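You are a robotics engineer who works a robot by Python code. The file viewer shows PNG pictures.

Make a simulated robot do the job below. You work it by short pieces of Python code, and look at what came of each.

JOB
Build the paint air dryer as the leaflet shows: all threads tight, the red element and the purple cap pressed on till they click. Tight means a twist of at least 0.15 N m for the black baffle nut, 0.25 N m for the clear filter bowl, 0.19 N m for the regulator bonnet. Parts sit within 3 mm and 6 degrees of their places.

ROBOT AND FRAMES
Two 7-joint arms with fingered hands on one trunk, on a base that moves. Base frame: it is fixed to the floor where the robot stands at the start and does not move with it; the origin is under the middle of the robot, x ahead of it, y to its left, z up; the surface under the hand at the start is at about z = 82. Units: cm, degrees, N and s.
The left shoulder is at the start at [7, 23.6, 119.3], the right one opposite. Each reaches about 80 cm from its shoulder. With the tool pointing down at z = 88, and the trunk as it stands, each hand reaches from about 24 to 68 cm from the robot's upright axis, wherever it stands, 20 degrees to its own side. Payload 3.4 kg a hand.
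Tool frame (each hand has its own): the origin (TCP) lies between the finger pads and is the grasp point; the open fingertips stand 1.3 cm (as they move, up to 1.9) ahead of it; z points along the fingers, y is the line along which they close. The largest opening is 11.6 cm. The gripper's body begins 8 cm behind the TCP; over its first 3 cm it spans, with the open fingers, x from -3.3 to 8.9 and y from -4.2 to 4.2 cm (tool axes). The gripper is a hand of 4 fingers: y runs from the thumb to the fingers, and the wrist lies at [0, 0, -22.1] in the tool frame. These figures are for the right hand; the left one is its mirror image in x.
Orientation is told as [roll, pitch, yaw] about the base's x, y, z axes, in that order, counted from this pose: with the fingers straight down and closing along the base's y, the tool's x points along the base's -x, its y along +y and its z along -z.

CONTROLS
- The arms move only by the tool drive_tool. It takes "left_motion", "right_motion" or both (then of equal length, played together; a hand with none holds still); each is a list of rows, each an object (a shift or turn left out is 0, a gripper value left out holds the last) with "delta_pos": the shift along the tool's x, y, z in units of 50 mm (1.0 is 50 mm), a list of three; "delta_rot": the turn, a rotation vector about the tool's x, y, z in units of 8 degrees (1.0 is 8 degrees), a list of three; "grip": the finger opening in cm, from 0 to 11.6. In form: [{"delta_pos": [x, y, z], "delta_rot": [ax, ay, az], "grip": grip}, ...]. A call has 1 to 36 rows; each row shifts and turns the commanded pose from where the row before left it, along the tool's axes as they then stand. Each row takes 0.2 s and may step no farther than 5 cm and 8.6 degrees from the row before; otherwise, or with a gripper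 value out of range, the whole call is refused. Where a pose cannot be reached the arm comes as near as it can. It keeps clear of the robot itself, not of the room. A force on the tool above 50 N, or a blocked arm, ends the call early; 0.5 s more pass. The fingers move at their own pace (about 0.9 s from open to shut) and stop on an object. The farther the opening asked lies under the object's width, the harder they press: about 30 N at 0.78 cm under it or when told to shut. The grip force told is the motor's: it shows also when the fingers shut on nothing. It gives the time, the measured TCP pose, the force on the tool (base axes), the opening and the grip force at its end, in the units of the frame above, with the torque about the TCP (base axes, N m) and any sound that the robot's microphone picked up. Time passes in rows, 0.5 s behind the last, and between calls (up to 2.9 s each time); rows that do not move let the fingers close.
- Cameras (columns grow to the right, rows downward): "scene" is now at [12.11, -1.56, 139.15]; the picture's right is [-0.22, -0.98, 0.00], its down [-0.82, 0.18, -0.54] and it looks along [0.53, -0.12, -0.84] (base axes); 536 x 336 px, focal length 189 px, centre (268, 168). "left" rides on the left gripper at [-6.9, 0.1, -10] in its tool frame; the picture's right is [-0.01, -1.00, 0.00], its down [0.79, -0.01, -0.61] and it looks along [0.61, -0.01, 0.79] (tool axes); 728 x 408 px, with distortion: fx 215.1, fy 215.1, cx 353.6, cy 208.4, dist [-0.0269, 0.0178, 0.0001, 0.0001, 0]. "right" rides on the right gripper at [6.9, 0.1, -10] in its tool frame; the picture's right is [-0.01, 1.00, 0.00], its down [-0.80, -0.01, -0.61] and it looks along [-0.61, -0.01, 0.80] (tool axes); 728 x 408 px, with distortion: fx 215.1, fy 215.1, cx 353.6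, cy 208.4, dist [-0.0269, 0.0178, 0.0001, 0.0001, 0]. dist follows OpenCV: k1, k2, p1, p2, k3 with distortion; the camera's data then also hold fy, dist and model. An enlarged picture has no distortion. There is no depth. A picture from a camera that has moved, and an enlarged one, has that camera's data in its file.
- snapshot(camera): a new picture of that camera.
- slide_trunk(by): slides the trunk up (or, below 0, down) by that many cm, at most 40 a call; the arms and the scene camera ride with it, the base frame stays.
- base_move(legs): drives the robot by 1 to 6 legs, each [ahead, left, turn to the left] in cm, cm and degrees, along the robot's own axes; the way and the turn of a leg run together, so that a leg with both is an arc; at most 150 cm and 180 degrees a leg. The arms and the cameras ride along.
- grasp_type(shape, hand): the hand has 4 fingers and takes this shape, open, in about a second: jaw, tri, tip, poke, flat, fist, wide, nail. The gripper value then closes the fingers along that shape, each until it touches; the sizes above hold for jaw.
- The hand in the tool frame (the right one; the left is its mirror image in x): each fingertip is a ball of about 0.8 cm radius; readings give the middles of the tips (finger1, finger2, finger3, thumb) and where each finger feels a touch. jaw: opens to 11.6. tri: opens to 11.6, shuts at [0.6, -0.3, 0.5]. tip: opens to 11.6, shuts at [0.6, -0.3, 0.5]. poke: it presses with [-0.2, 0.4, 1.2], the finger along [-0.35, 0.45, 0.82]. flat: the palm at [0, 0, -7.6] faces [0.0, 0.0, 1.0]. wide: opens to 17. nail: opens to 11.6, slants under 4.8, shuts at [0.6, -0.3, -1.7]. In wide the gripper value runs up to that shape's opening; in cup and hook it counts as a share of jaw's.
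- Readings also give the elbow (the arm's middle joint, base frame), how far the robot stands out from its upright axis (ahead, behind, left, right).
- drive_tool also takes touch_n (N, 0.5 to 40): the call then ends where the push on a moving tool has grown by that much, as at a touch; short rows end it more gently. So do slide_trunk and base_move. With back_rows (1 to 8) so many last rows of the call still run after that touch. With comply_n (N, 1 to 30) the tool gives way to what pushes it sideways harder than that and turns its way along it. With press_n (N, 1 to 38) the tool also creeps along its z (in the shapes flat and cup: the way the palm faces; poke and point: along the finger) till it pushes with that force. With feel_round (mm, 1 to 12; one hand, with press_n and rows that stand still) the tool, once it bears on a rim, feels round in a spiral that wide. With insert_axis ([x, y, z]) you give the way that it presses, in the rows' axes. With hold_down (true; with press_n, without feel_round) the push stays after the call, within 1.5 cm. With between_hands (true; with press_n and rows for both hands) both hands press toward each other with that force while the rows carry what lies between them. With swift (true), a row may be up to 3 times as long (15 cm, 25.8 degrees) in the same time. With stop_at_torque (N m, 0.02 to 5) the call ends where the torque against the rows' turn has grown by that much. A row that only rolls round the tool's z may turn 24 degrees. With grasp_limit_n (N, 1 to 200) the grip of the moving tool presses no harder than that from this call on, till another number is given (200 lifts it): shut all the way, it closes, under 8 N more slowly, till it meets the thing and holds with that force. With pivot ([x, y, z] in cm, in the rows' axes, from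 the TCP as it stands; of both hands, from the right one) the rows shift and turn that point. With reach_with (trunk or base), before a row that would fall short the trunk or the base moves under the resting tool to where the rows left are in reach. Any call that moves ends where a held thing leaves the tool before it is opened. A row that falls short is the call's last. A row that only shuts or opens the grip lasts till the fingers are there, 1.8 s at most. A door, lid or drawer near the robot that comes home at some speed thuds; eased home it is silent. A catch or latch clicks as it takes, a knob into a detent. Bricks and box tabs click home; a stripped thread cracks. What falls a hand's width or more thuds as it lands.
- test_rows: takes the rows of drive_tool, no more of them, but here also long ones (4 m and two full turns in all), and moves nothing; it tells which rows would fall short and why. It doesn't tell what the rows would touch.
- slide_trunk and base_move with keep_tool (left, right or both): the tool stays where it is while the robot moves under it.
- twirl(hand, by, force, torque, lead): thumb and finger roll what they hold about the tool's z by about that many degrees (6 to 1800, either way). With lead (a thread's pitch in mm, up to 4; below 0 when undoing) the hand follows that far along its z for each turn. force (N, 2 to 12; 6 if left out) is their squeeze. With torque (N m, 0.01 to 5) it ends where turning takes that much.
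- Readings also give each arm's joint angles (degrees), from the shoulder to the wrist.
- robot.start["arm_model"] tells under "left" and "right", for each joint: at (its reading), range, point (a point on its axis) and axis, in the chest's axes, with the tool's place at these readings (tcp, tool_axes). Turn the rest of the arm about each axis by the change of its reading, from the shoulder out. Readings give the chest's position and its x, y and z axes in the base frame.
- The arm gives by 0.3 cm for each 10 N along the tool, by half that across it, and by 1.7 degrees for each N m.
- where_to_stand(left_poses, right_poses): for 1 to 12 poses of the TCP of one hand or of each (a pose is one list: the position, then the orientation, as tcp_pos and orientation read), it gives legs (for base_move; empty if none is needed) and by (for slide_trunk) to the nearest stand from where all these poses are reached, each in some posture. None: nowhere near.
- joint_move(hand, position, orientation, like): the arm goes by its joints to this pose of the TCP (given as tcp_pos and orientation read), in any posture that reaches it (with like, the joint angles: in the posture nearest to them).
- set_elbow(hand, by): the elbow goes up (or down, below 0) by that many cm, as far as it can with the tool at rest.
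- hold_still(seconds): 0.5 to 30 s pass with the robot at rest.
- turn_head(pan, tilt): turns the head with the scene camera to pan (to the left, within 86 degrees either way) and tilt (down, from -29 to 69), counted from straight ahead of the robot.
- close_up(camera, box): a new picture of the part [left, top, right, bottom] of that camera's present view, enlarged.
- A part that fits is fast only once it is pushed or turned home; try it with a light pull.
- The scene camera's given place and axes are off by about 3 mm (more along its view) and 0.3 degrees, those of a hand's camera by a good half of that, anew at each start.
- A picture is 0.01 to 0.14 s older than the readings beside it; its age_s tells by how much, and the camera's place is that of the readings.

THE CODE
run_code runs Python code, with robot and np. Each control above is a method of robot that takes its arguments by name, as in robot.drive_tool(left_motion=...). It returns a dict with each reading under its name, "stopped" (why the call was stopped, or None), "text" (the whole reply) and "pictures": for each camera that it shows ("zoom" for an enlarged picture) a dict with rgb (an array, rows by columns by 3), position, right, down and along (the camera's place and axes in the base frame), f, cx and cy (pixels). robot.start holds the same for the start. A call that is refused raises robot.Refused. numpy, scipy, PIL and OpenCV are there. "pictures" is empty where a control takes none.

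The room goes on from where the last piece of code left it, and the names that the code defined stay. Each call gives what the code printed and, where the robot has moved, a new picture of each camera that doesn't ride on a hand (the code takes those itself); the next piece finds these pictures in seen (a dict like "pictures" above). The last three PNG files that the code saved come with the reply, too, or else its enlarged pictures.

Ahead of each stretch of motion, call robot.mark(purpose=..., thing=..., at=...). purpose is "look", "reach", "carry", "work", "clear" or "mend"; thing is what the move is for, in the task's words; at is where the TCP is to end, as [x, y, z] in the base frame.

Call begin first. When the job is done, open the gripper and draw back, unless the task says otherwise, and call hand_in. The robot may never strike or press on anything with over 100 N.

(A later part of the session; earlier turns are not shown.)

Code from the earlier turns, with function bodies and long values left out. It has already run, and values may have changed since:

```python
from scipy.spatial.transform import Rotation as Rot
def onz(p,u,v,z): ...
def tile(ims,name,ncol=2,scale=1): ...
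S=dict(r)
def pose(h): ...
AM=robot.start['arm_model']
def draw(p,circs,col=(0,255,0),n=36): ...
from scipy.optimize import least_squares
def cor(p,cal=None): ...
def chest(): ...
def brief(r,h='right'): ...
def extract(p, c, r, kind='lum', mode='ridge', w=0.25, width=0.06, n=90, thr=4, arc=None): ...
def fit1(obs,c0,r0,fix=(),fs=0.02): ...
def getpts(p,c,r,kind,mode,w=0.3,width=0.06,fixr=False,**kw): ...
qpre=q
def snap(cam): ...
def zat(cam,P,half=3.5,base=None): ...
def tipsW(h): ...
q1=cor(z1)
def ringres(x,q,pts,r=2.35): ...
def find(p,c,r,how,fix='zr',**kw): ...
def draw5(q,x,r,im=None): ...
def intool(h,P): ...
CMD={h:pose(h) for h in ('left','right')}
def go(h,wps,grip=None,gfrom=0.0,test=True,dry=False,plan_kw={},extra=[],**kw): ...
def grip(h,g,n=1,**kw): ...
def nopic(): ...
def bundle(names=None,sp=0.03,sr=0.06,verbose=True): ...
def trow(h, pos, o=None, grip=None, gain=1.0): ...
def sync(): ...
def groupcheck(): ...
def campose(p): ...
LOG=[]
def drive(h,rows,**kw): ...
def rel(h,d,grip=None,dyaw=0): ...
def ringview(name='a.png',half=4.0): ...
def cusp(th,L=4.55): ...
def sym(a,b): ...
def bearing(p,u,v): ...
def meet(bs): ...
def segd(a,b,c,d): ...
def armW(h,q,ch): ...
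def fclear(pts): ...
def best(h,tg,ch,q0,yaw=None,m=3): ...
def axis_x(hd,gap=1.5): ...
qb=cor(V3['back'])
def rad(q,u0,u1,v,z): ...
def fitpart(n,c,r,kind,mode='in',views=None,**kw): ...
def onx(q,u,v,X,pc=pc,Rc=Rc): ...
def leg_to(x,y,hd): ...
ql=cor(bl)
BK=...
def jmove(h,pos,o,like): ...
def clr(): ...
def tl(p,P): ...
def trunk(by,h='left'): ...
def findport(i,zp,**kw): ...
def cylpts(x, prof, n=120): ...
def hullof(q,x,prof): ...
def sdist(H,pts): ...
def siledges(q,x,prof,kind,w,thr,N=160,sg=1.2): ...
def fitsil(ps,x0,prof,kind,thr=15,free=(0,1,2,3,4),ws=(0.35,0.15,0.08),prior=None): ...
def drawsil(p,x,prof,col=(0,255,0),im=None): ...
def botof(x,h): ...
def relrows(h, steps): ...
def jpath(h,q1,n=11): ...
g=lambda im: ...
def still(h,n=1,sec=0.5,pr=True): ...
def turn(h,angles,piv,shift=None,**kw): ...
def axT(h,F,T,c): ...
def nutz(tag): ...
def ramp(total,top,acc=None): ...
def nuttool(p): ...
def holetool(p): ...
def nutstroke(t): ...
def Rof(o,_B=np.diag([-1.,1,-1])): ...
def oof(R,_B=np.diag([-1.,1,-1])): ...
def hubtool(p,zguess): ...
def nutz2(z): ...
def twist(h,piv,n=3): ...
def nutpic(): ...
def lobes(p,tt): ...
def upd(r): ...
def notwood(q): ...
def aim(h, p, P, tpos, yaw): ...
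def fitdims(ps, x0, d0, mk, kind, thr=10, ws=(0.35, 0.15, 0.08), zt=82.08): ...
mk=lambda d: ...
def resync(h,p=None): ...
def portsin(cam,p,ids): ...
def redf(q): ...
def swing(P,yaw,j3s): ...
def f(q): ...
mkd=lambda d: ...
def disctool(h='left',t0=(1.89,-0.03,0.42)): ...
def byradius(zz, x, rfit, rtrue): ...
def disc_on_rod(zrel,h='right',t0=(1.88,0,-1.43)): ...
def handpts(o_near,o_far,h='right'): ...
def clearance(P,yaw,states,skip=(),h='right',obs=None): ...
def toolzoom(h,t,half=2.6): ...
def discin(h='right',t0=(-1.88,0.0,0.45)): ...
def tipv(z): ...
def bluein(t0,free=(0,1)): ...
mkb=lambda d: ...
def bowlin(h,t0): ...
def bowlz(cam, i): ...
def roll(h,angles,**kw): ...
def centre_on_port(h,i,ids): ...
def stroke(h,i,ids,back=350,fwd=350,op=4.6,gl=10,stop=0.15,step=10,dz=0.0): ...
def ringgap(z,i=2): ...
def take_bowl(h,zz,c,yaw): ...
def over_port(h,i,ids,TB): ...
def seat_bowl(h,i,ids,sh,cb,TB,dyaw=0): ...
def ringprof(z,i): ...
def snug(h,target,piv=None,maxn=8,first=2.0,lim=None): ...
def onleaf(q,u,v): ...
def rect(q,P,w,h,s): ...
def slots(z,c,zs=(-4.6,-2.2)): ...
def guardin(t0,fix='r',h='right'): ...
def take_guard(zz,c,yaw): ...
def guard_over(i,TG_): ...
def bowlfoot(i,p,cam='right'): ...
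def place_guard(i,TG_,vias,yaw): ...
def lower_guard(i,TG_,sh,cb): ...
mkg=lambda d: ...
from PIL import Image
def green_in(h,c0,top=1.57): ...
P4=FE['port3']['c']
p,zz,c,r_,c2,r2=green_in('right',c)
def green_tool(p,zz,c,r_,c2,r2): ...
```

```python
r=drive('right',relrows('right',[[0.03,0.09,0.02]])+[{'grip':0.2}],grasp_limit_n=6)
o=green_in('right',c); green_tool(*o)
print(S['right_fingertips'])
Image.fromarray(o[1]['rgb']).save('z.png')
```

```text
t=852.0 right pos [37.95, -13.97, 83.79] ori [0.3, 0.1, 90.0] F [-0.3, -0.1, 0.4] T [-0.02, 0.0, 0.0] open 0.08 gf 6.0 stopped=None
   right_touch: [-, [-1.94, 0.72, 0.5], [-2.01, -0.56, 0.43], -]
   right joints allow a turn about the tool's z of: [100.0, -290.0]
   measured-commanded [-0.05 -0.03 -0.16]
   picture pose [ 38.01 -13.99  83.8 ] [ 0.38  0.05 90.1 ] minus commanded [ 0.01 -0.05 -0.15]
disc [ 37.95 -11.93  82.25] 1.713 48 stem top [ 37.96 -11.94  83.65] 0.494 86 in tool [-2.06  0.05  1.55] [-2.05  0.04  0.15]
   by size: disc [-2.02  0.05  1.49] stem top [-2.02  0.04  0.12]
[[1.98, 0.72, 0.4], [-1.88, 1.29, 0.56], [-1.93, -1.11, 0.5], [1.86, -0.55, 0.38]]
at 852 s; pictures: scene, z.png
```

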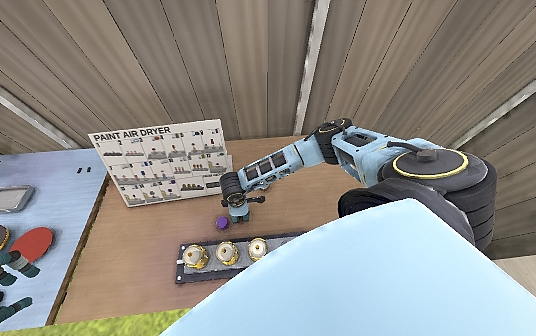

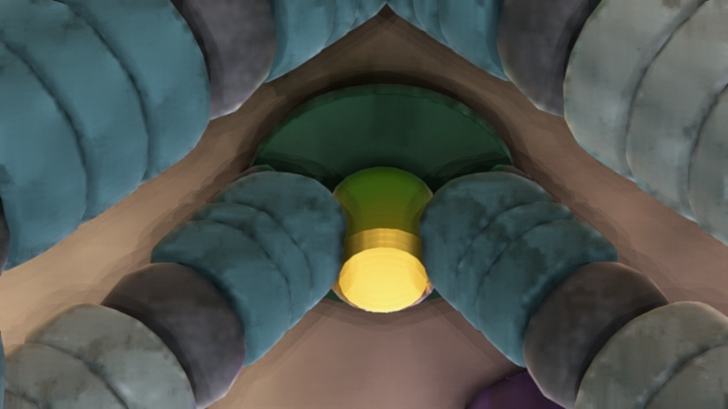

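```python
p0=CMD['right'][0]; R_=Rof([0,0,90]); T=np.array([P4[0],P4[1],90.55])-R_@np.array([-2.0,0.05,0])
robot.mark(purpose='carry',thing='green diaphragm',at=[float(T[0]),float(T[1]),89.7])
r=go('right',[(p0+[0,0,4],90),((35,-19,91.0),90),((29.5,-29.5,91.0),90),(T,90)],plan_kw=dict(v=3.2,acc=0.8))
def held_green(h,t0=(-2.0,0.05,1.5)):
    p=snap(h); pc,Rc=campose(p); c=pc+Rc@np.array(t0); zz=zat(h,c+[0,0,0.2],half=3.0,base=p)
    c2=c+[0,0,1.38]
    for w in (0.3,0.12,0.06):
        pts=extract(zz,c2,0.4925,kind='lum',mode='in',w=w,width=0.02,thr=10); c2,r2,ok2=fit1([(zz,pts)],c2,0.4925,'z')
    for w in (0.3,0.15,0.08):
        pts=extract(zz,c,1.704,kind='green',mode='in',w=w,width=0.04,thr=6); c,r_,ok=fit1([(zz,pts)],c,1.704,'zr')
    b=byradius(zz,c2,r2,0.4925)
    print('disc',c,ok.sum(),'tool',tl(p,c),'stem top',b,ok2.sum(),'tool',tl(p,b))
    return p,zz,c,b
p,zz,c,b=held_green('right')
pc4,n=findport(3,zz); print('port',pc4,n,'disc-port',c-pc4)
tile([draw(cor(zz),[(c,1.704),(b,0.4925)]),draw(cor(zz),[(pc4,1.92),(pc4,1.75)],col=(255,0,0))],'z.png',1); Image.fromarray(p['rgb']).save('r.png')
```

```text
t=855.7 right pos [23.26, -30.83, 90.49] ori [0.3, 0.1, 90.0] F [1.0, 0.1, 0.5] T [-0.04, -0.01, -0.02] open 0.04 gf 6.1 stopped=None
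   right_touch: [-, [-1.99, 0.7, 0.56], [-1.99, -0.5, 0.45], -]
   right joints allow a turn about the tool's z of: [70.0, -320.0]
   measured-commanded [ 0.16  0.1  -0.06]
   picture pose [ 23.05 -30.86  90.45] [ 0.3  -0.02 90.06] minus commanded [-0.05  0.08 -0.1 ]
disc [ 22.96 -28.82  88.95] 39 tool [-2.03  0.08  1.5 ] stem top [ 22.98 -28.75  90.25] 83 tool [-2.11  0.07  0.21]
port [ 22.98 -28.92  88.27] 45 disc-port [-0.02  0.09  0.68]
at 856 s; pictures: scene, z.png, r.png
```

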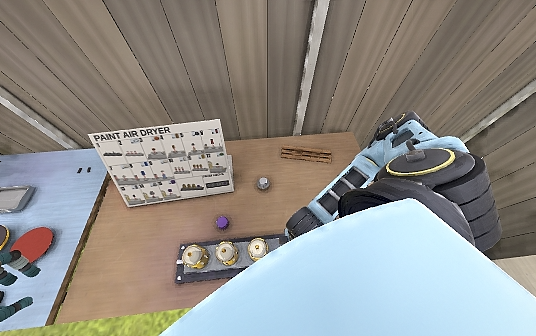

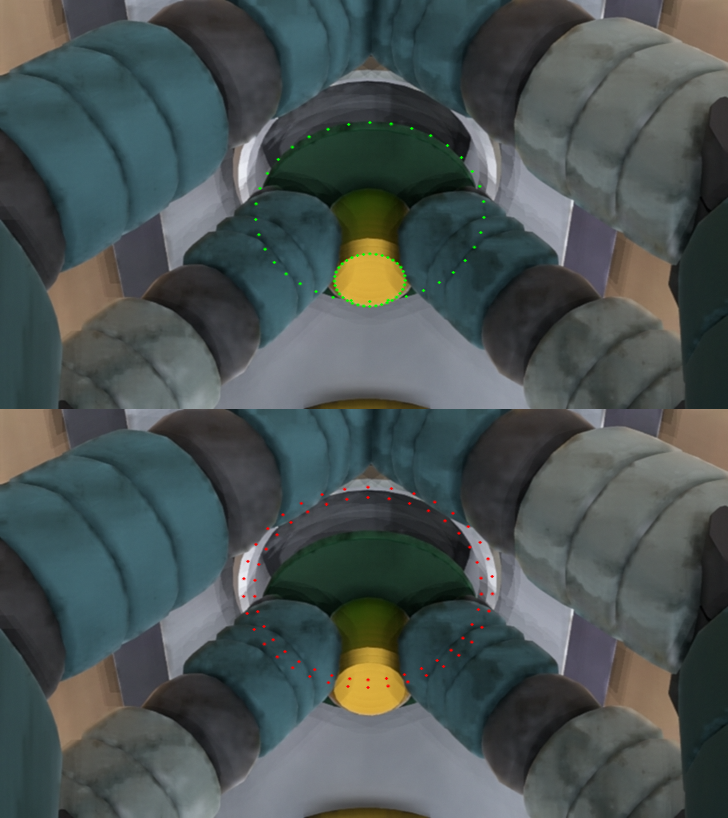

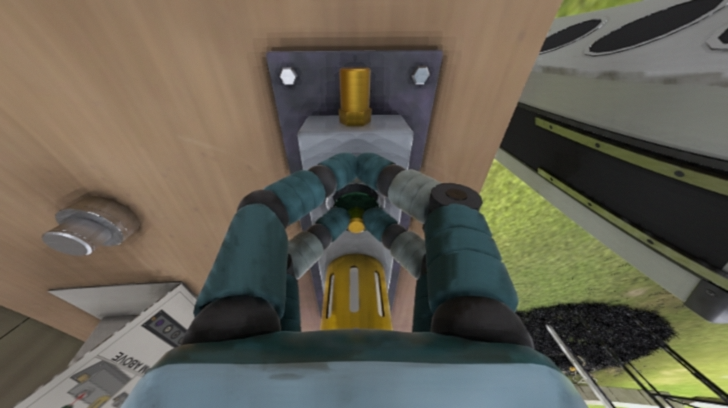

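```python
r=drive('right',relrows('right',[[0.01,-0.1,-0.2],[0,-0.02,-0.13]]))
p,zz,c,b=held_green('right')
pc4,n=findport(3,zz); print('port',pc4,n,'disc-port',c-pc4)
z2=zat('right',c+[0,0,0.2],half=2.2,base=p)
tile([z2,draw(cor(zz),[(pc4,1.92),(c,1.704)],col=(255,0,0))],'z.png',1)
```

```text
t=856.3 right pos [23.4, -31.08, 90.06] ori [0.3, 0.1, 90.0] F [-0.3, -1.3, -0.2] T [0.0, 0.02, 0.0] open 0.04 gf 6.1 stopped=None
   right_touch: [-, [-1.99, 0.71, 0.45], [-2.01, -0.54, 0.51], -]
   right joints allow a turn about the tool's z of: [70.0, -320.0]
   measured-commanded [ 0.29 -0.03 -0.16]
   picture pose [ 23.22 -31.03  90.04] [ 0.33  0.08 90.09] minus commanded [ 0.11  0.02 -0.18]
disc [ 23.14 -29.01  88.54] 40 tool [-2.03  0.07  1.5 ] stem top [ 23.15 -28.92  89.82] 81 tool [-2.11  0.07  0.21]
port [ 23.12 -29.01  88.27] 49 disc-port [0.02 0.01 0.27]
at 856 s; pictures: scene, z.png
```

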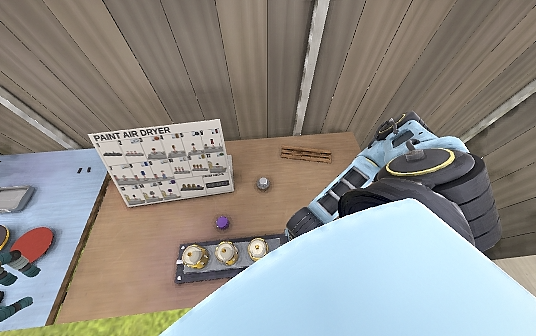

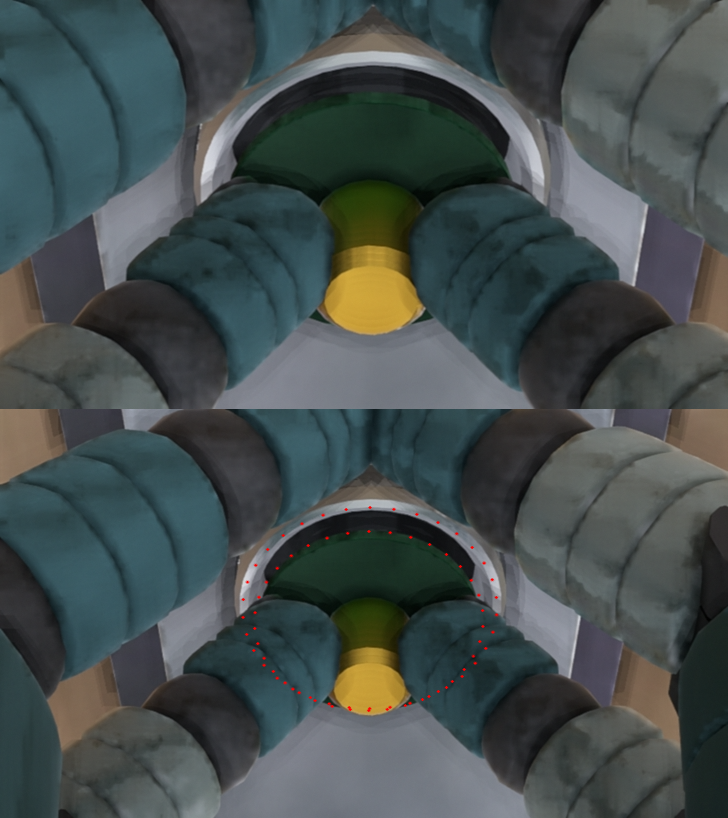

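```python
r=drive('right',relrows('right',[[-0.01,-0.01,-0.18],[0,0,-0.17]]),touch_n=3)
p,zz,c,b=held_green('right')
pc4,n=findport(3,zz); print('port',pc4,n,'disc-port',c-pc4)
z2=zat('right',c+[0,0,0.2],half=2.2,base=p)
tile([z2,draw(cor(zz),[(pc4,1.92),(c,1.704)],col=(255,0,0))],'z.png',1)
```

```text
t=857.1 right pos [23.22, -31.09, 89.83] ori [0.4, 0.0, 90.1] F [0.2, -0.4, 1.0] T [0.02, 0.01, 0.01] open 0.04 gf 6.4 stopped=None
   right_touch: [-, [-2.01, 0.73, 0.54], [-1.99, -0.52, 0.4], -]
   right joints allow a turn about the tool's z of: [60.0, -320.0]
   measured-commanded [ 0.12 -0.03 -0.04]
   picture pose [ 23.12 -30.99  89.86] [ 0.47  0.07 90.04] minus commanded [ 0.02  0.07 -0.01]
disc [ 23.07 -28.92  88.36] 39 tool [-2.08  0.04  1.5 ] stem top [ 23.08 -29.04  89.83] 68 tool [-1.95  0.04  0.03]
port [ 23.07 -28.9   88.27] 58 disc-port [ 0.01 -0.01  0.09]
at 857 s; pictures: scene, z.png
```

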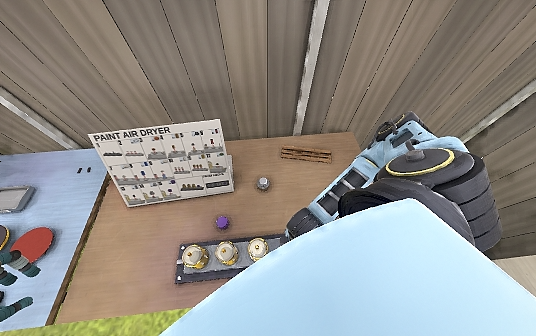

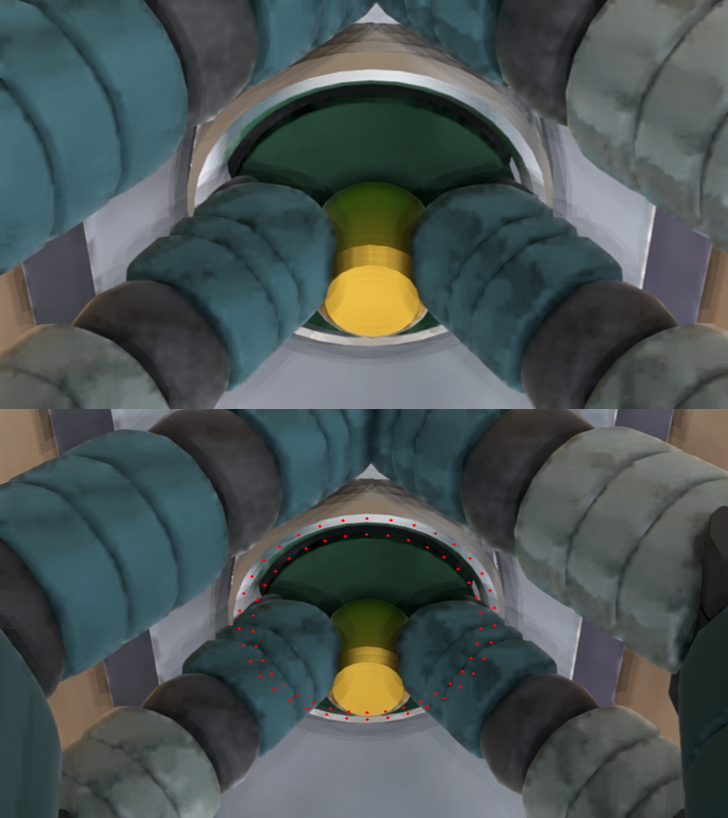

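```python
robot.mark(purpose='clear',thing='green diaphragm',at=[float(a) for a in CMD['right'][0]+[0,0,3]])
r=drive('right',relrows('right',[[0,0,-0.08]])+[{'grip':1.7}]+relrows('right',[([0,0,0.5],1.9),([0,0,1.2],2.6),([0,0,1.2],3.4),([0,0,0.6],4.0)]))
p=snap('right'); zz=zat('right',P4-[0,0,0.2],half=2.6,base=p)
pc4,n=findport(3,zz); print('port',pc4,n)
Image.fromarray(zz['rgb']).save('z.png')
```

```text
t=859.1 right pos [23.24, -31.02, 90.75] ori [0.3, 0.0, 90.1] F [0.8, -0.1, -0.2] T [-0.01, 0.01, -0.02] open 2.46 gf 0.0 stopped=None
   right hand out of reach, approached as far as the arm can: row 4 (row 4: joint 4 at its end (1 is at the shoulder); short by 0.6 cm and 0.0 degrees)
   right joints allow a turn about the tool's z of: [70.0, -320.0]
   measured-commanded [ 0.14  0.04 -2.54]
   picture pose [ 23.26 -31.04  90.74] [ 0.31  0.06 90.14] minus commanded [ 0.15  0.02 -2.55]
port [ 23.15 -29.09  88.27] 73
at 859 s; pictures: scene, z.png
```

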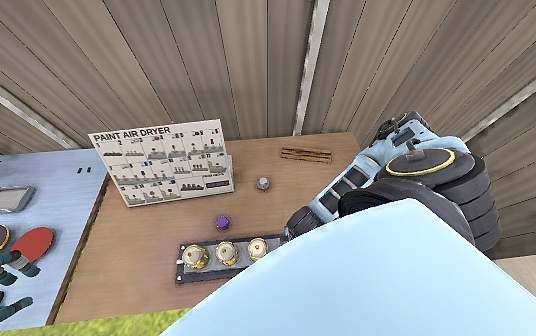

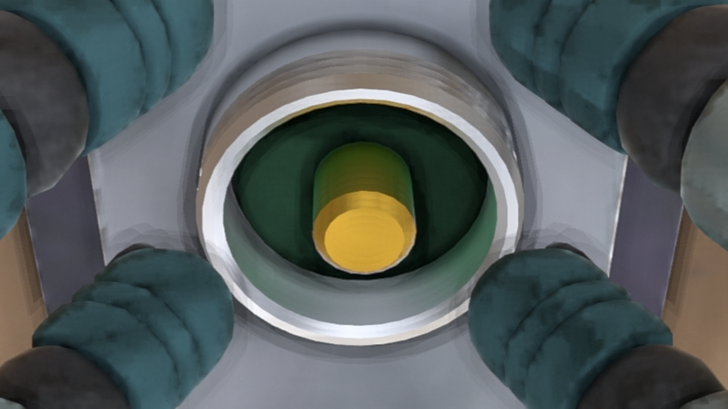

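```python
resync('right',p)
c2=np.array([pc4[0],pc4[1],88.7])
for w in (0.3,0.12,0.06):
    pts=extract(zz,c2,0.4925,kind='yel',mode='any',w=w,width=0.02,thr=3) if 0 else extract(zz,c2,0.4925,kind='lum',mode='in',w=w,width=0.02,thr=5); c2,r2,ok2=fit1([(zz,pts)],c2,0.4925,'z')
b=byradius(zz,c2,r2,0.4925); print('stem top',c2,r2,ok2.sum(),b,'minus port',b-pc4)
Image.fromarray(draw(cor(zz),[(c2,r2),(pc4,1.92)],col=(255,0,0))).save('z.png')
print(BK)
for e in LOG:
    if e[0]=='left' and e[1][0]>50: print(np.round(e[1],1),np.round(oof(e[2])))
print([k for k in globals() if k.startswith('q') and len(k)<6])
print(S['left_joint angles'],S['right_joint angles'],S['chest position'],S.get('trunk travel'),S.get('stands out'))
print(S['text'] if 'text' in S else '')
```

```text
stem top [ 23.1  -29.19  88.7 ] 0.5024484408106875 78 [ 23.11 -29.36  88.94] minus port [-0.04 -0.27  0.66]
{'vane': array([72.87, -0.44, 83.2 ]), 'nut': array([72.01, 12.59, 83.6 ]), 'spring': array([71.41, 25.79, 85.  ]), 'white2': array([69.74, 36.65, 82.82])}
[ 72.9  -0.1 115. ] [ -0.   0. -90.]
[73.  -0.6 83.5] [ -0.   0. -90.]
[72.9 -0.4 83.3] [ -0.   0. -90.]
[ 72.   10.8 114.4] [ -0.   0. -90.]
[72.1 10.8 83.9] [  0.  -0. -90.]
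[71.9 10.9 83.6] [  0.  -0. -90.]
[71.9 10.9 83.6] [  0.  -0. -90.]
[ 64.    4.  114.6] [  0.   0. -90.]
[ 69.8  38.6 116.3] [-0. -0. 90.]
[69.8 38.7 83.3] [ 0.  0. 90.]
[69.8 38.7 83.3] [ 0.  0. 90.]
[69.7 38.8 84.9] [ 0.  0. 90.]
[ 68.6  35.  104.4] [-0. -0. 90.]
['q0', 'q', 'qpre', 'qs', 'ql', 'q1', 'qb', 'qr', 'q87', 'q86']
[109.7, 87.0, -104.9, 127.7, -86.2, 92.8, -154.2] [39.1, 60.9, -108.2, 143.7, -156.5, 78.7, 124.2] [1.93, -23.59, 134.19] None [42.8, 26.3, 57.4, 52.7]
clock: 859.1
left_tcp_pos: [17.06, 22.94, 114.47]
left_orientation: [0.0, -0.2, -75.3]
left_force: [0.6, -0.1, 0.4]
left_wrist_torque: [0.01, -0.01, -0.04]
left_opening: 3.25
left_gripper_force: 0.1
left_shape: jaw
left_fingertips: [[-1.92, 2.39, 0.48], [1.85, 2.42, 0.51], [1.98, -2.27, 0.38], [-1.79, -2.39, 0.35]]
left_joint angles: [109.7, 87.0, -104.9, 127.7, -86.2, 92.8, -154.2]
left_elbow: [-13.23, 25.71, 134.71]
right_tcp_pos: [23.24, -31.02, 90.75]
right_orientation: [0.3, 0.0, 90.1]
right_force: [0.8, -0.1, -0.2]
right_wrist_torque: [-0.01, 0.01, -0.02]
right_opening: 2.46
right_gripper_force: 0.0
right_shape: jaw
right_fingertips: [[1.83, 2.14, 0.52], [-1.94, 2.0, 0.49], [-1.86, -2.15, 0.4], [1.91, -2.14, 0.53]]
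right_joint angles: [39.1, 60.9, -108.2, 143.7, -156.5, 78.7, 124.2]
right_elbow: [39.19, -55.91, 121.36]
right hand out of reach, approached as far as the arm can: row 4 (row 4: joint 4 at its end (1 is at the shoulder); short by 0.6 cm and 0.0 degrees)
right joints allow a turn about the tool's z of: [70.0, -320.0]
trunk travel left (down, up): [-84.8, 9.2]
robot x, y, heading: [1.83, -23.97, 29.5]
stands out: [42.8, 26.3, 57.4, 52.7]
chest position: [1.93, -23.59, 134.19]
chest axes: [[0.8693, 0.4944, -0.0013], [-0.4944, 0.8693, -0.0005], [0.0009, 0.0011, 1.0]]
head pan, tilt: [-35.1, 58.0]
at 859 s; pictures: z.png
```

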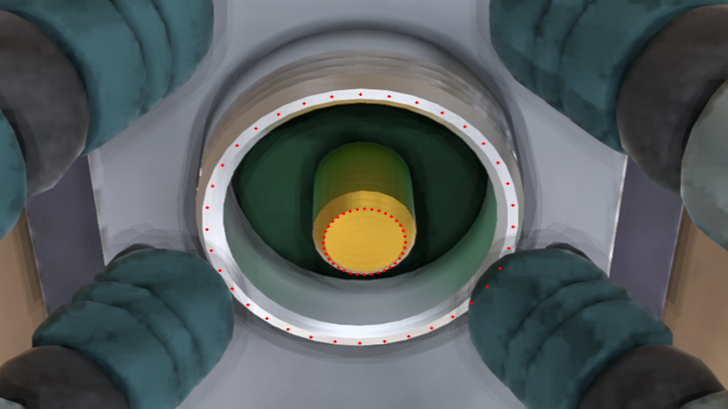

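```python
print(AM['left']['range'])
def chest_at(x,y,hd,z): return np.array([x,y,z]),Rot.from_euler('z',hd,degrees=True).as_matrix()
leg=leg_to(6.0,1.0,-43.5); print(leg)
cp,cR=chest()
def arc(leg,n=9):
    x=cp[:2].copy(); th=np.arctan2(cR[1,0],cR[0,0]); out=[]; N=400
    for i in range(N+1):
        if i%(N//(n-1))==0: out.append((x.copy(),np.degrees(th)))
        x=x+Rot.from_euler('z',th).as_matrix()[:2,:2]@np.array(leg[:2])/N; th+=np.radians(leg[2])/N
    return out
hl=cR.T@(pose('left')[0]-cp); hr=cR.T@(np.array([42,-32.8,95])-cp)
for x,hd in arc(leg):
    R_=Rot.from_euler('z',hd,degrees=True).as_matrix()
    print(np.round(x,1),round(hd),'xmax',round(axis_x(hd,0),1),'left',np.round(x+(R_@hl)[:2],1),'right',np.round(x+(R_@hr)[:2],1))
for z in (128,131,134.2):
  ch=chest_at(6.0,1.0,-43.5,z)
  for yaw,tg in ((-90,(71.4,23.9,84.6)),(-90,(71.4,27.7,84.6))):
    q,c_=best('left',np.array(tg),ch,ql if len(np.ravel(ql))==7 else np.array(S['left_joint angles']),yaw); print(z,yaw,tg,np.round(q),round(c_,1))
print(ql,qb,q1,qpre)
```

```text
[[-66.0, 170.0], [-23.0, 147.0], [-147.0, 147.0], [2.0, 144.0], [-164.0, 164.0], [-115.0, 115.0], [-172.0, 172.0]]
[1.1471388879841689, 26.677169985816718, -73.1283385149813]
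[  1.9 -23.6] 30 xmax 10.3 left [17.1 23. ] right [ 42.  -32.8]
[  0.6 -20.5] 20 xmax 12.2 left [23. 23.] right [ 38.8 -35.9]
[ -0.1 -17.3] 11 xmax 14.1 left [28.9 22.2] right [ 35.1 -38.6]
[ -0.4 -13.9] 2 xmax 15.9 left [34.5 20.4] right [ 31.  -40.6]
[ -0.1 -10.6] -7 xmax 15.0 left [39.8 17.7] right [ 26.6 -41.9]
[ 0.7 -7.4] -16 xmax 13.1 left [44.6 14.3] right [ 22.1 -42.5]
[ 2.  -4.3] -25 xmax 11.2 left [48.8 10.1] right [ 17.6 -42.4]
[ 3.8 -1.5] -34 xmax 9.3 left [52.2  5.3] right [ 13.1 -41.6]
[6. 1.] -44 xmax 7.4 left [54.9  0. ] right [  8.8 -40. ]
128 -90 (71.4, 23.9, 84.6) [  99.   85. -144.   72.  -72.   48. -157.] 5.7
128 -90 (71.4, 27.7, 84.6) [  98.   88. -144.   68.  -69.   48. -165.] 5.6
131 -90 (71.4, 23.9, 84.6) [  89.   79. -144.   66.  -60.   41. -162.] 6.5
131 -90 (71.4, 27.7, 84.6) [  74.   83. -127.   62.  -60.   44. -169.] 6.3
134.2 -90 (71.4, 23.9, 84.6) [  77.   72. -140.   59.  -49.   37. -169.] 6.9
134.2 -90 (71.4, 27.7, 84.6) [  22.   77.  -66.   54.  -73.   48. -169.] 5.7
{'position': array([ 72.9 ,  -7.19, 125.11]), 'right': array([-1.  , -0.01,  0.01]), 'down': array([-0.  ,  0.79,  0.61]), 'along': array([-0.01,  0.61, -0.79]), 'f': 215.1, 'cx': 353.6, 'cy': 208.4, 'fy': 215.1, 'dist': array([-0.03,  0.02,  0.  ,  0.  ,  0.  ]), 'model': 'radial', 'age_s': 0.031, 'rgb': array([[[120, 111, 102],
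        [121, 113, 103],
        [119, 111, 101],
        ...,
        [122, 124, 132],
        [128, 130, 139],
        [137, 141, 149]],

       [[120, 112, 102],
        [121, 112, 102],
        [121, 112, 101],
        ...,
        [124, 126, 134],
        [132, 135, 144],
        [143, 146, 155]],

       [[120, 112, 102],
        [120, 112, 102],
        [121, 112, 101],
        ...,
        [129, 132, 140],
        [140, 144, 152],
        [143, 146, 155]],

       ...,

       [[ 73,  68,  64],
        [ 72,  68,  63],
        [ 72,  68,  63],
        ...,
        [195, 181, 196],
        [223, 204, 228],
        [237, 214, 246]],

       [[ 73,  68,  64],
        [ 73,  69,  65],
        [ 73,  69,  64],
        ...,
        [180, 171, 176],
        [195, 183, 196],
        [214, 199, 219]],

       [[ 74,  69,  65],
        [ 75,  69,  65],
        [ 74,  69,  64],
        ...,
        [176, 172, 170],
        [183, 176, 179],
        [192, 183, 192]]], shape=(408, 728, 3), dtype=uint8), 'cam': 'left', 'corrected': True} {'position': array([ 63.88, -42.58, 111.95]), 'right': array([-0.97,  0.22,  0.  ]), 'down': array([0.18, 0.78, 0.6 ]), 'along': array([ 0.13,  0.59, -0.8 ]), 'f': 942.0, 'cx': 291.2, 'cy': -235.3, 'age_s': 0.04, 'rgb': array([[[ 95, 103, 107],
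        [ 95, 104, 106],
        [ 97, 106, 108],
        ...,
        [ 27,  40,  36],
        [ 28,  41,  37],
        [ 29,  41,  37]],

       [[ 95, 103, 105],
        [ 96, 105, 107],
        [ 97, 106, 108],
        ...,
        [ 28,  40,  37],
        [ 28,  41,  38],
        [ 28,  40,  37]],

       [[ 96, 104, 105],
        [ 96, 105, 106],
        [ 98, 106, 108],
        ...,
        [ 28,  40,  38],
        [ 28,  40,  38],
        [ 28,  39,  37]],

       ...,

       [[ 31,  50,  49],
        [ 31,  49,  49],
        [ 32,  51,  49],
        ...,
        [ 43,  54,  52],
        [ 42,  53,  50],
        [ 43,  53,  50]],

       [[ 31,  49,  48],
        [ 31,  49,  49],
        [ 32,  50,  50],
        ...,
        [ 43,  54,  51],
        [ 43,  54,  51],
        [ 42,  54,  50]],

       [[ 31,  48,  49],
        [ 31,  48,  48],
        [ 31,  49,  48],
        ...,
        [ 43,  53,  51],
        [ 42,  53,  50],
        [ 41,  54,  51]]], shape=(409, 728, 3), dtype=uint8), 'cam': 'right', 'corrected': True} {'position': array([ 64.48, -44.25,  94.43]), 'right': array([-0.97,  0.24,  0.  ]), 'down': array([0.19, 0.77, 0.61]), 'along': array([ 0.14,  0.59, -0.79]), 'f': 516.5, 'cx': 365.4, 'cy': 251.4, 'age_s': 0.039, 'rgb': array([[[156, 130, 105],
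        [158, 133, 108],
        [160, 135, 110],
        ...,
        [150, 125, 102],
        [148, 125, 101],
        [147, 125, 100]],

       [[158, 133, 108],
        [159, 134, 109],
        [159, 135, 109],
        ...,
        [150, 126, 102],
        [149, 126, 102],
        [149, 127, 102]],

       [[159, 134, 109],
        [160, 135, 110],
        [159, 134, 109],
        ...,
        [151, 127, 103],
        [150, 126, 102],
        [150, 127, 102]],

       ...,

       [[ 52,  70,  73],
        [ 51,  70,  73],
        [ 51,  69,  73],
        ...,
        [ 60,  88,  95],
        [ 59,  87,  93],
        [ 59,  88,  93]],

       [[ 52,  71,  73],
        [ 51,  70,  73],
        [ 50,  70,  73],
        ...,
        [ 59,  88,  94],
        [ 59,  87,  94],
        [ 57,  86,  93]],

       [[ 51,  71,  73],
        [ 50,  70,  73],
        [ 50,  69,  73],
        ...,
        [ 60,  89,  96],
        [ 57,  86,  93],
        [ 58,  86,  94]]], shape=(409, 728, 3), dtype=uint8), 'cam': 'right', 'corrected': True} [  39.01   61.16  -42.69   80.47 -111.75   86.51   53.95]
at 859 s; pictures: none, as the robot has not moved
```

```python
robot.mark(purpose='clear',thing='green diaphragm',at=[42,-32.8,95])
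p0=CMD['right'][0]
r=go('right',[(p0+[3.5,0.3,0.5],92),((42,-32.8,95),111)],grip=8,gfrom=0.25)
robot.mark(purpose='reach',thing='spring',at=[71.4,23.9,84.6])
leg=leg_to(6.0,1.0,-43.5)
r=brief(robot.base_move(legs=[leg]),'left'); sync()
print(r['robot x, y, heading'],r['chest position'],r['right_tcp_pos'],r['right_orientation'],r['left_joint angles'])
r=robot.turn_head(pan=32,tilt=50); upd(r)
```

```text
t=861.2 right pos [41.94, -32.83, 94.96] ori [-0.1, 0.1, 110.9] F [0.0, 0.4, 0.8] T [0.0, 0.0, 0.02] open 8.06 gf 0.0 stopped=None
   right joints allow a turn about the tool's z of: [100.0, -240.0]
   picture pose [ 41.84 -32.8   95.01] [ -0.02  -0.03 111.09] minus commanded [-0.16  0.    0.01]
t=864.9 left pos [54.9, 0.8, 114.49] ori [0.2, -0.4, -147.5] F [0.0, -0.1, 0.4] T [0.01, 0.0, 0.0] open 3.25 gf 0.0 stopped=None
[5.99, 0.83, -42.6] [5.89, 0.88, 134.17] [9.24, -39.75, 95.03] [-0.1, 0.1, 38.8] [109.7, 87.1, -104.9, 127.7, -86.2, 92.8, -154.2]
at 867 s; pictures: scene
```

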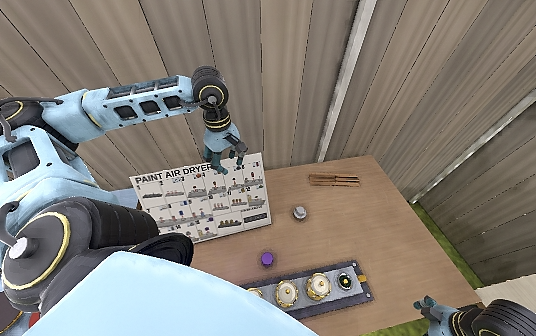

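```python
for yaw in (-90,-80,-70):
    R_=Rof([0,0,yaw]); tg=np.array([71.41,25.79,84.6])-R_@np.array([1.9,0,0])
    q,c_=best('left',tg,chest(),np.array([77,72,-140,59,-49,37,-160.]),yaw); print(yaw,tg,np.round(q),round(c_,1))
go('left',[((71.1,23.9,114.5),-80)],grip=3.4,dry=True)
```

```text
-90 [71.41 23.89 84.6 ] [  78.   71. -141.   59.  -48.   38. -169.] 6.9
-80 [71.74 23.92 84.6 ] [  79.   70. -144.   57.  -45.   37. -161.] 7.1
-70 [72.06 24.   84.6 ] [  78.   69. -144.   56.  -43.   38. -152.] 7.2
12 every row is in reach
at 867 s; pictures: scene
```

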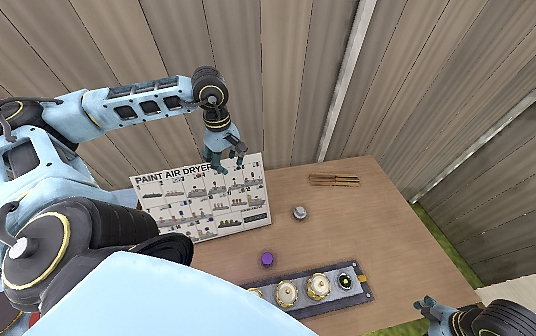

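```python
r=go('left',[((71.7,23.9,114.5),-80)],grip=3.6)
print(r['left_joint angles'],r['chest position'])
p=snap('left'); zs=zat('left',BK['spring']-[0,0,1.5],half=4,base=p)
Image.fromarray(p['rgb']).save('l.png'); Image.fromarray(zs['rgb']).save('z.png')
tg=np.array([71.74,23.92,87.6]); q,c_=best('left',tg,chest(),np.array([77,72,-140,59,-49,37,-160.]),-80); print(np.round(q),c_); jpath('left',q)
```

```text
t=869.6 left pos [71.69, 24.07, 114.48] ori [-0.2, 0.0, -80.0] F [0.0, 0.2, 0.0] T [-0.01, 0.02, 0.03] open 3.62 gf 0.1 stopped=None
   left joints allow a turn about the tool's z of: [30.0, -310.0]
   measured-commanded [-0.01  0.17 -0.02]
   picture pose [ 71.55  24.12 114.44] [ -0.29  -0.04 -79.93] minus commanded [-0.15  0.22 -0.06]
[110.4, 102.3, -101.5, 87.1, -94.6, 98.3, -142.4] [6.06, 0.89, 134.24]
[  88.   76. -144.   64.  -58.   41. -154.] 8.780115964649344
0.0 [ 71.53  24.17 114.55] [ -0.  -0. -80.] clr 26.0 wrist [ 71.6  24.2 136.7]
0.1 [ 71.94  22.45 111.57] [ -2.  -1. -82.] clr 24.6 wrist [ 72.6  23.1 133.7]
0.2 [ 72.12  21.05 108.56] [ -4.  -3. -83.] clr 23.0 wrist [ 73.3  22.2 130.6]
0.3 [ 72.13  20.03 105.54] [ -5.  -4. -83.] clr 21.2 wrist [ 73.8  21.6 127.6]
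0.4 [ 72.01  19.4  102.56] [ -6.  -4. -83.] clr 19.2 wrist [ 74.   21.3 124.5]
0.5 [71.84 19.18 99.65] [ -6.  -4. -83.] clr 17.2 wrist [ 74.   21.2 121.6]
0.6 [71.66 19.37 96.85] [ -6.  -4. -82.] clr 15.2 wrist [ 73.7  21.3 118.8]
0.7 [71.52 19.96 94.2 ] [ -5.  -4. -82.] clr 13.4 wrist [ 73.4  21.7 116.2]
0.8 [71.46 20.95 91.75] [ -4.  -3. -81.] clr 11.7 wrist [ 72.9  22.3 113.8]
0.9 [71.52 22.28 89.53] [ -2.  -2. -80.] clr 10.1 wrist [ 72.3  23.  111.6]
1.0 [71.74 23.92 87.6 ] [ -0.  -0. -80.] clr 8.8 wrist [ 71.7  23.9 109.7]
at 870 s; pictures: scene, l.png, z.png
```

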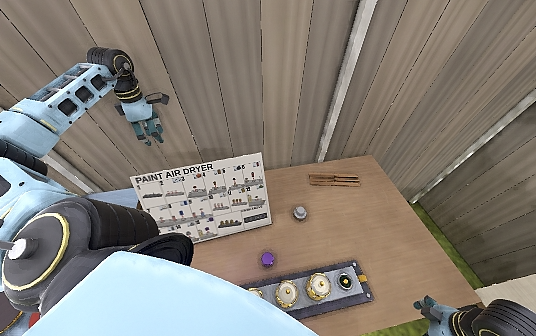

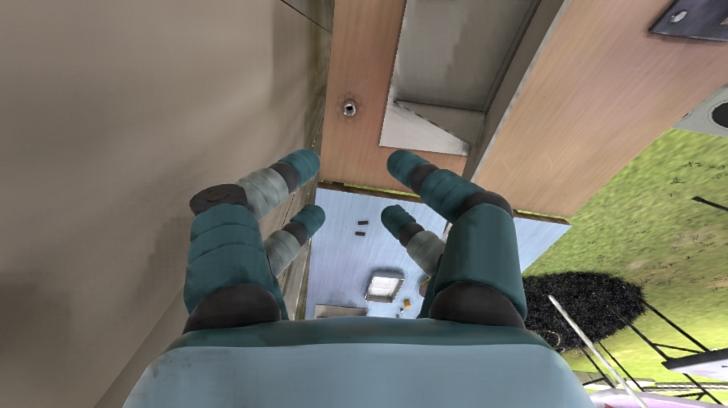

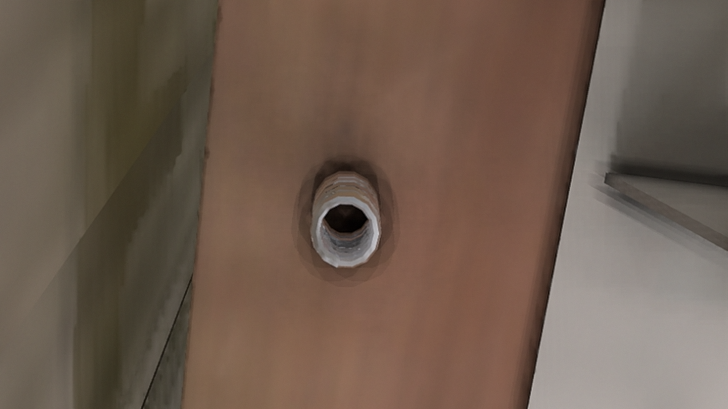

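```python
HS=dict(kind='lum',mode='ridge',width=0.08,w=0.3,thr=8)
c=np.array([71.4,25.8,85.0])
c,r_,n=find(zs,c,0.85,HS,fix='z'); print(c,r_,n); ZS1=zs; PS1=getpts(zs,c,r_,**HS)
for uv in ((212,40),(185,380)): print('table edge',onz(cor(zs),*uv,82.08))
Image.fromarray(draw(cor(zs),[(c,r_),(np.r_[c[:2],82.08],0.95)])).resize((1456,818)).save('z.png')
def ikq(h,tg,yaw,j3,q0):
    def f(q):
        P,R,_=armW(h,q,chest()); return np.r_[P-tg,R[0,2]*20,R[1,2]*20,((oof(R)[2]-yaw+180)%360-180)*0.2,(q[2]-j3)*0.1]
    return least_squares(f,q0).x
q0=np.array(S['left_joint angles'])
for j3 in (-144,-135,-125,-115):
    qa=ikq('left',np.array([71.74,23.92,87.6]),-80,j3,q); qb_=ikq('left',np.array([71.74,23.92,84.3]),-80,j3,qa)
    W=np.array([armW('left',q0+(qa-q0)*t,chest())[2][5] for t in np.linspace(0,1,21)])
    print(j3,np.round(qa),'clr',round(fclear(armW('left',qa,chest())[2]),1),round(fclear(armW('left',qb_,chest())[2]),1),'wrist xmax',W[:,0].max().round(1),'ymin',W[:,1].min().round(1))
```

```text
[71.5  25.66 85.  ] 0.8040923715098536 16
table edge [76.23 22.44 82.08]
table edge [76.06 32.31 82.08]
-144 [  88.   76. -144.   64.  -58.   41. -154.] clr 8.8 6.9 wrist xmax 74.0 ymin 21.2
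-135 [  82.   78. -135.   64.  -62.   43. -153.] clr 8.6 6.8 wrist xmax 74.1 ymin 21.6
-125 [  74.   79. -125.   64.  -66.   44. -151.] clr 8.5 6.6 wrist xmax 74.2 ymin 21.9
-115 [  67.   80. -115.   64.  -69.   46. -151.] clr 8.4 6.4 wrist xmax 74.3 ymin 22.1
at 870 s; pictures: z.png
```

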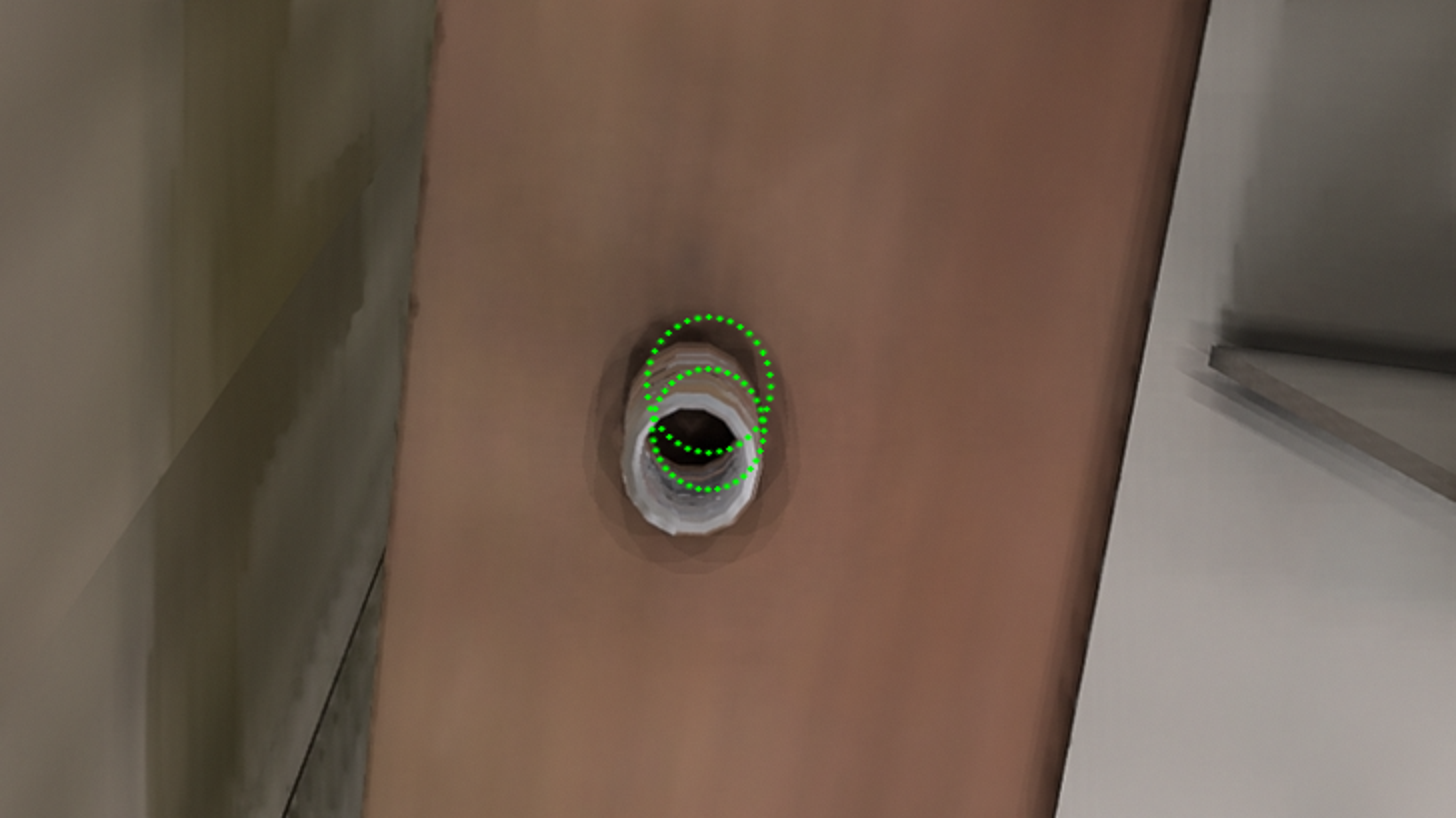

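```python
c=onz(cor(zs),345,232,85.0); print(c,onz(cor(zs),346,204,82.08))
c,r_,n=find(zs,c,0.85,HS,fix='z'); print(c,r_,n); ZS1=zs; PS1=getpts(zs,c,r_,**HS)
R_=Rof([0,0,-80]); tg=np.array([c[0]-0.1,c[1]-0.15,87.4])-R_@np.array([1.9,0,0]); print(tg)
qa=ikq('left',tg,-80,-138,q); print(np.round(qa),fclear(armW('left',qa,chest())[2]))
robot.mark(purpose='reach',thing='spring',at=[float(tg[0]),float(tg[1]),84.6])
r=jmove('left',tg,-80,qa); print('clr',clr())
p=snap('left'); zs=zat('left',c-[0,0,1.4],half=3,base=p); print(campose(p)[0])
Image.fromarray(p['rgb']).save('l.png'); Image.fromarray(zs['rgb']).save('z.png')
```

```text
[71.68 26.16 85.  ] [71.7  26.01 82.08]
[71.62 26.17 85.  ] 0.8447421328123401 80
[71.85 24.15 87.4 ]
[  83.   77. -138.   63.  -59.   42. -154.] 8.63855124723594
t=871.9 left pos [71.93, 24.24, 87.39] ori [-0.1, 0.1, -80.1] F [-0.2, 0.1, -0.5] T [0.0, -0.01, 0.0] open 3.63 gf 0.0 stopped=None
   [78.0, 78.0, -130.8, 63.2, -62.4, 43.4, -153.3] [50.11, 28.14, 130.98] [6.02, 0.97, 134.29]
clr 8.54
[71.71 24.13 87.43]
at 872 s; pictures: scene, l.png, z.png
```

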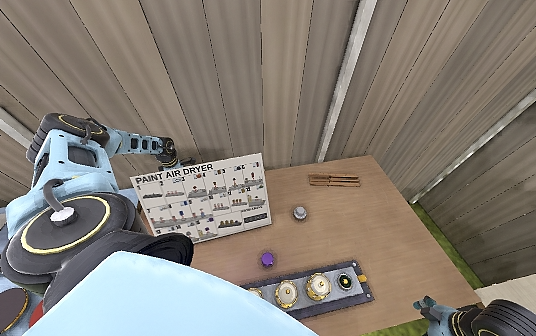

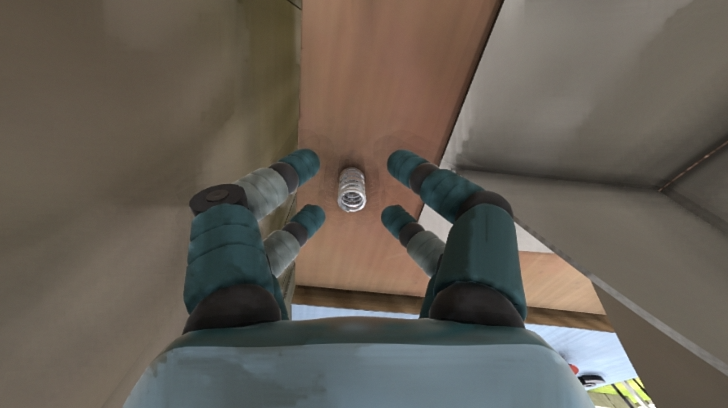

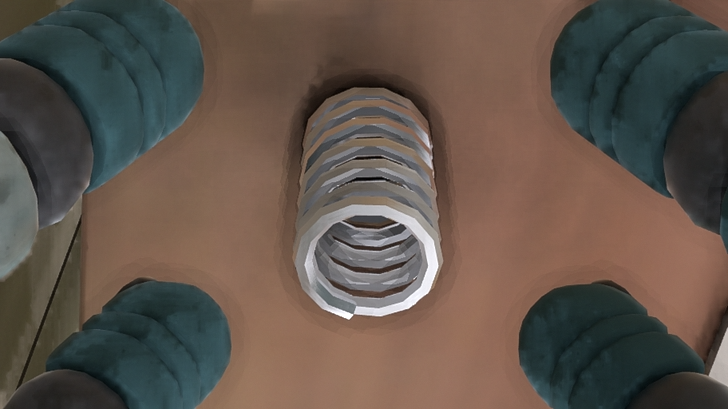

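```python
pts=np.array([(308,122),(327,98),(355,87),(386,89),(412,101),(429,124),(302,165),(298,210),(435,170),(440,215),(293,262),(302,290),(325,309),(352,317),(380,316),(410,309),(433,288),(442,260)],float)+0.5
qz=cor(zs)
def f(v): return sdist(hullof(qz,np.r_[v[:2],82.08+v[2],0,0],[(0,v[3]),(v[2],v[3])]),pts)
s=least_squares(f,[71.6,26.1,2.9,0.97]); print(s.x,np.round(s.fun,1)); SPR=s.x
xs=np.r_[SPR[:2],82.08+SPR[2],0,0]; print('tool',tl(p,xs[:3]))
inner=np.array([(314,258),(321,234),(343,219),(371,215),(400,222),(420,241),(426,262),(416,284),(395,295)],float)+0.5
print(fit1([(zs,inner)],xs[:3],0.7,'z')[:2])
Image.fromarray(drawsil(zs,xs,[(0,SPR[3]),(SPR[2],SPR[3])])).resize((1456,818)).save('z.png')
```

```text
[71.46 25.9   3.17  1.02] [ 0.   0.7  0.  -0.8  0.2  0.2 -0.7 -1.   0.   0.9 -0.1  1.7  1.  -0.5 -2.   0.7  0.1 -0.7]
tool [1.78 0.06 2.18]
(array([71.44, 25.91, 85.25]), np.float64(0.7569632164425102))
at 872 s; pictures: z.png
```

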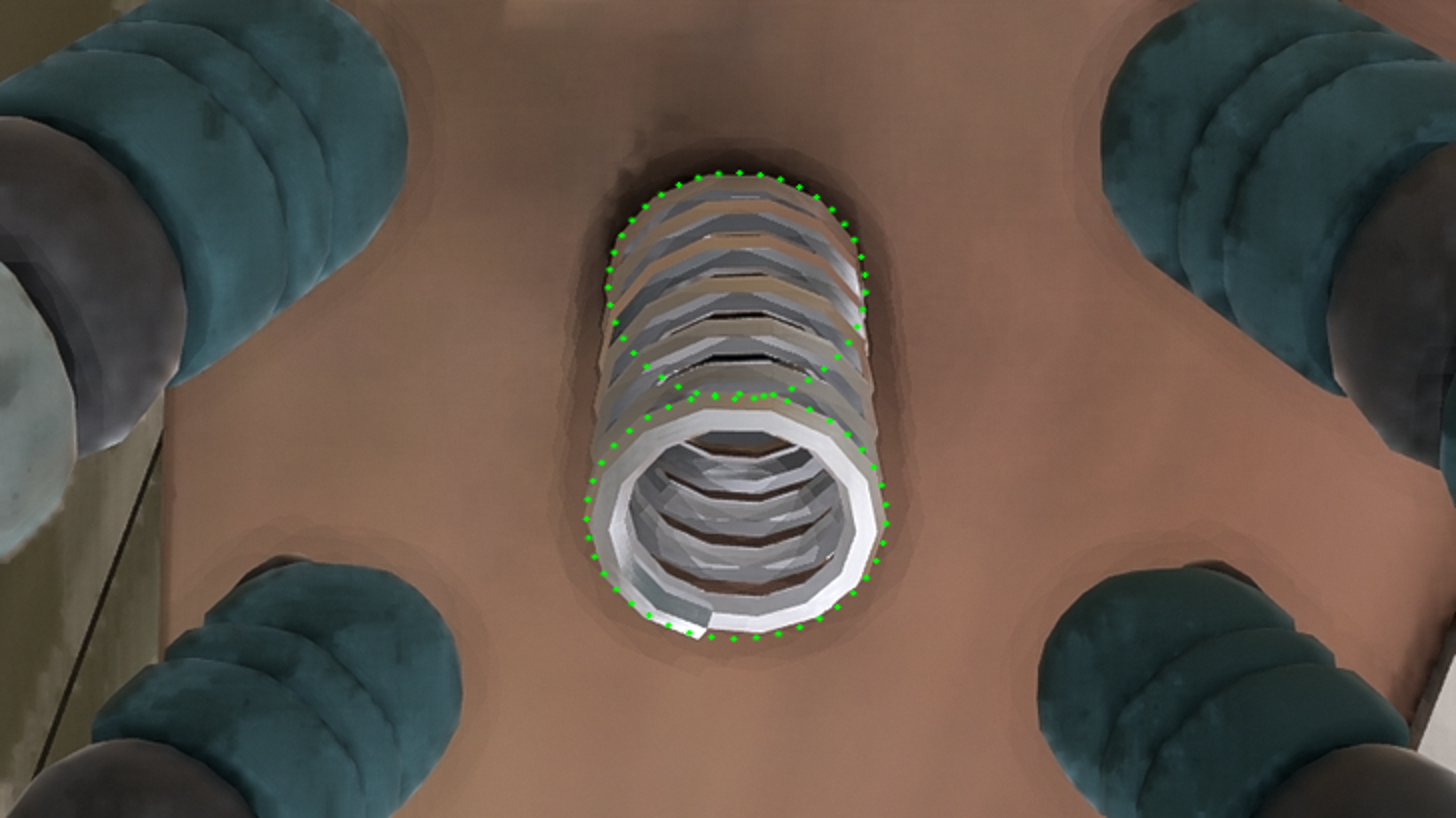

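```python
tg=aim('left',p,[SPR[0],SPR[1],84.45],[1.88,0,0.45],-80); print(tg,CMD['left'][0])
r=go('left',[(tg+[0,0,1.2],-80),(tg,-80)],grip=3.0,plan_kw=dict(v=1.5,acc=0.6,blend=1.0)); print('clr',clr(),r['left_fingertips'])
p=snap('left'); zs=zat('left',[SPR[0],SPR[1],83.9],half=2.6,base=p)
xs=np.r_[SPR[:2],85.25,0,0]; print(tl(p,xs[:3]))
Image.fromarray(drawsil(zs,xs,[(0,1.02),(3.17,1.02)])).resize((1456,818)).save('z.png')
```

```text
[71.92 24.06 84.87] [71.85 24.15 87.4 ]
t=873.1 left pos [71.9, 24.09, 84.86] ori [-0.1, 0.1, -80.1] F [-0.5, -1.3, -1.3] T [-0.04, 0.04, 0.01] open 2.97 gf 0.2 stopped=None
   left joints allow a turn about the tool's z of: [10.0, -330.0]
   picture pose [71.79 23.99 84.91] [ -0.17   0.01 -80.04] minus commanded [-0.13 -0.07  0.04]
clr 6.98 [[-1.91, 2.31, 0.47], [1.93, 2.22, 0.32], [1.89, -2.27, 0.37], [-1.91, -2.36, 0.48]]
[ 1.94  0.   -0.34]
at 873 s; pictures: scene, z.png
```

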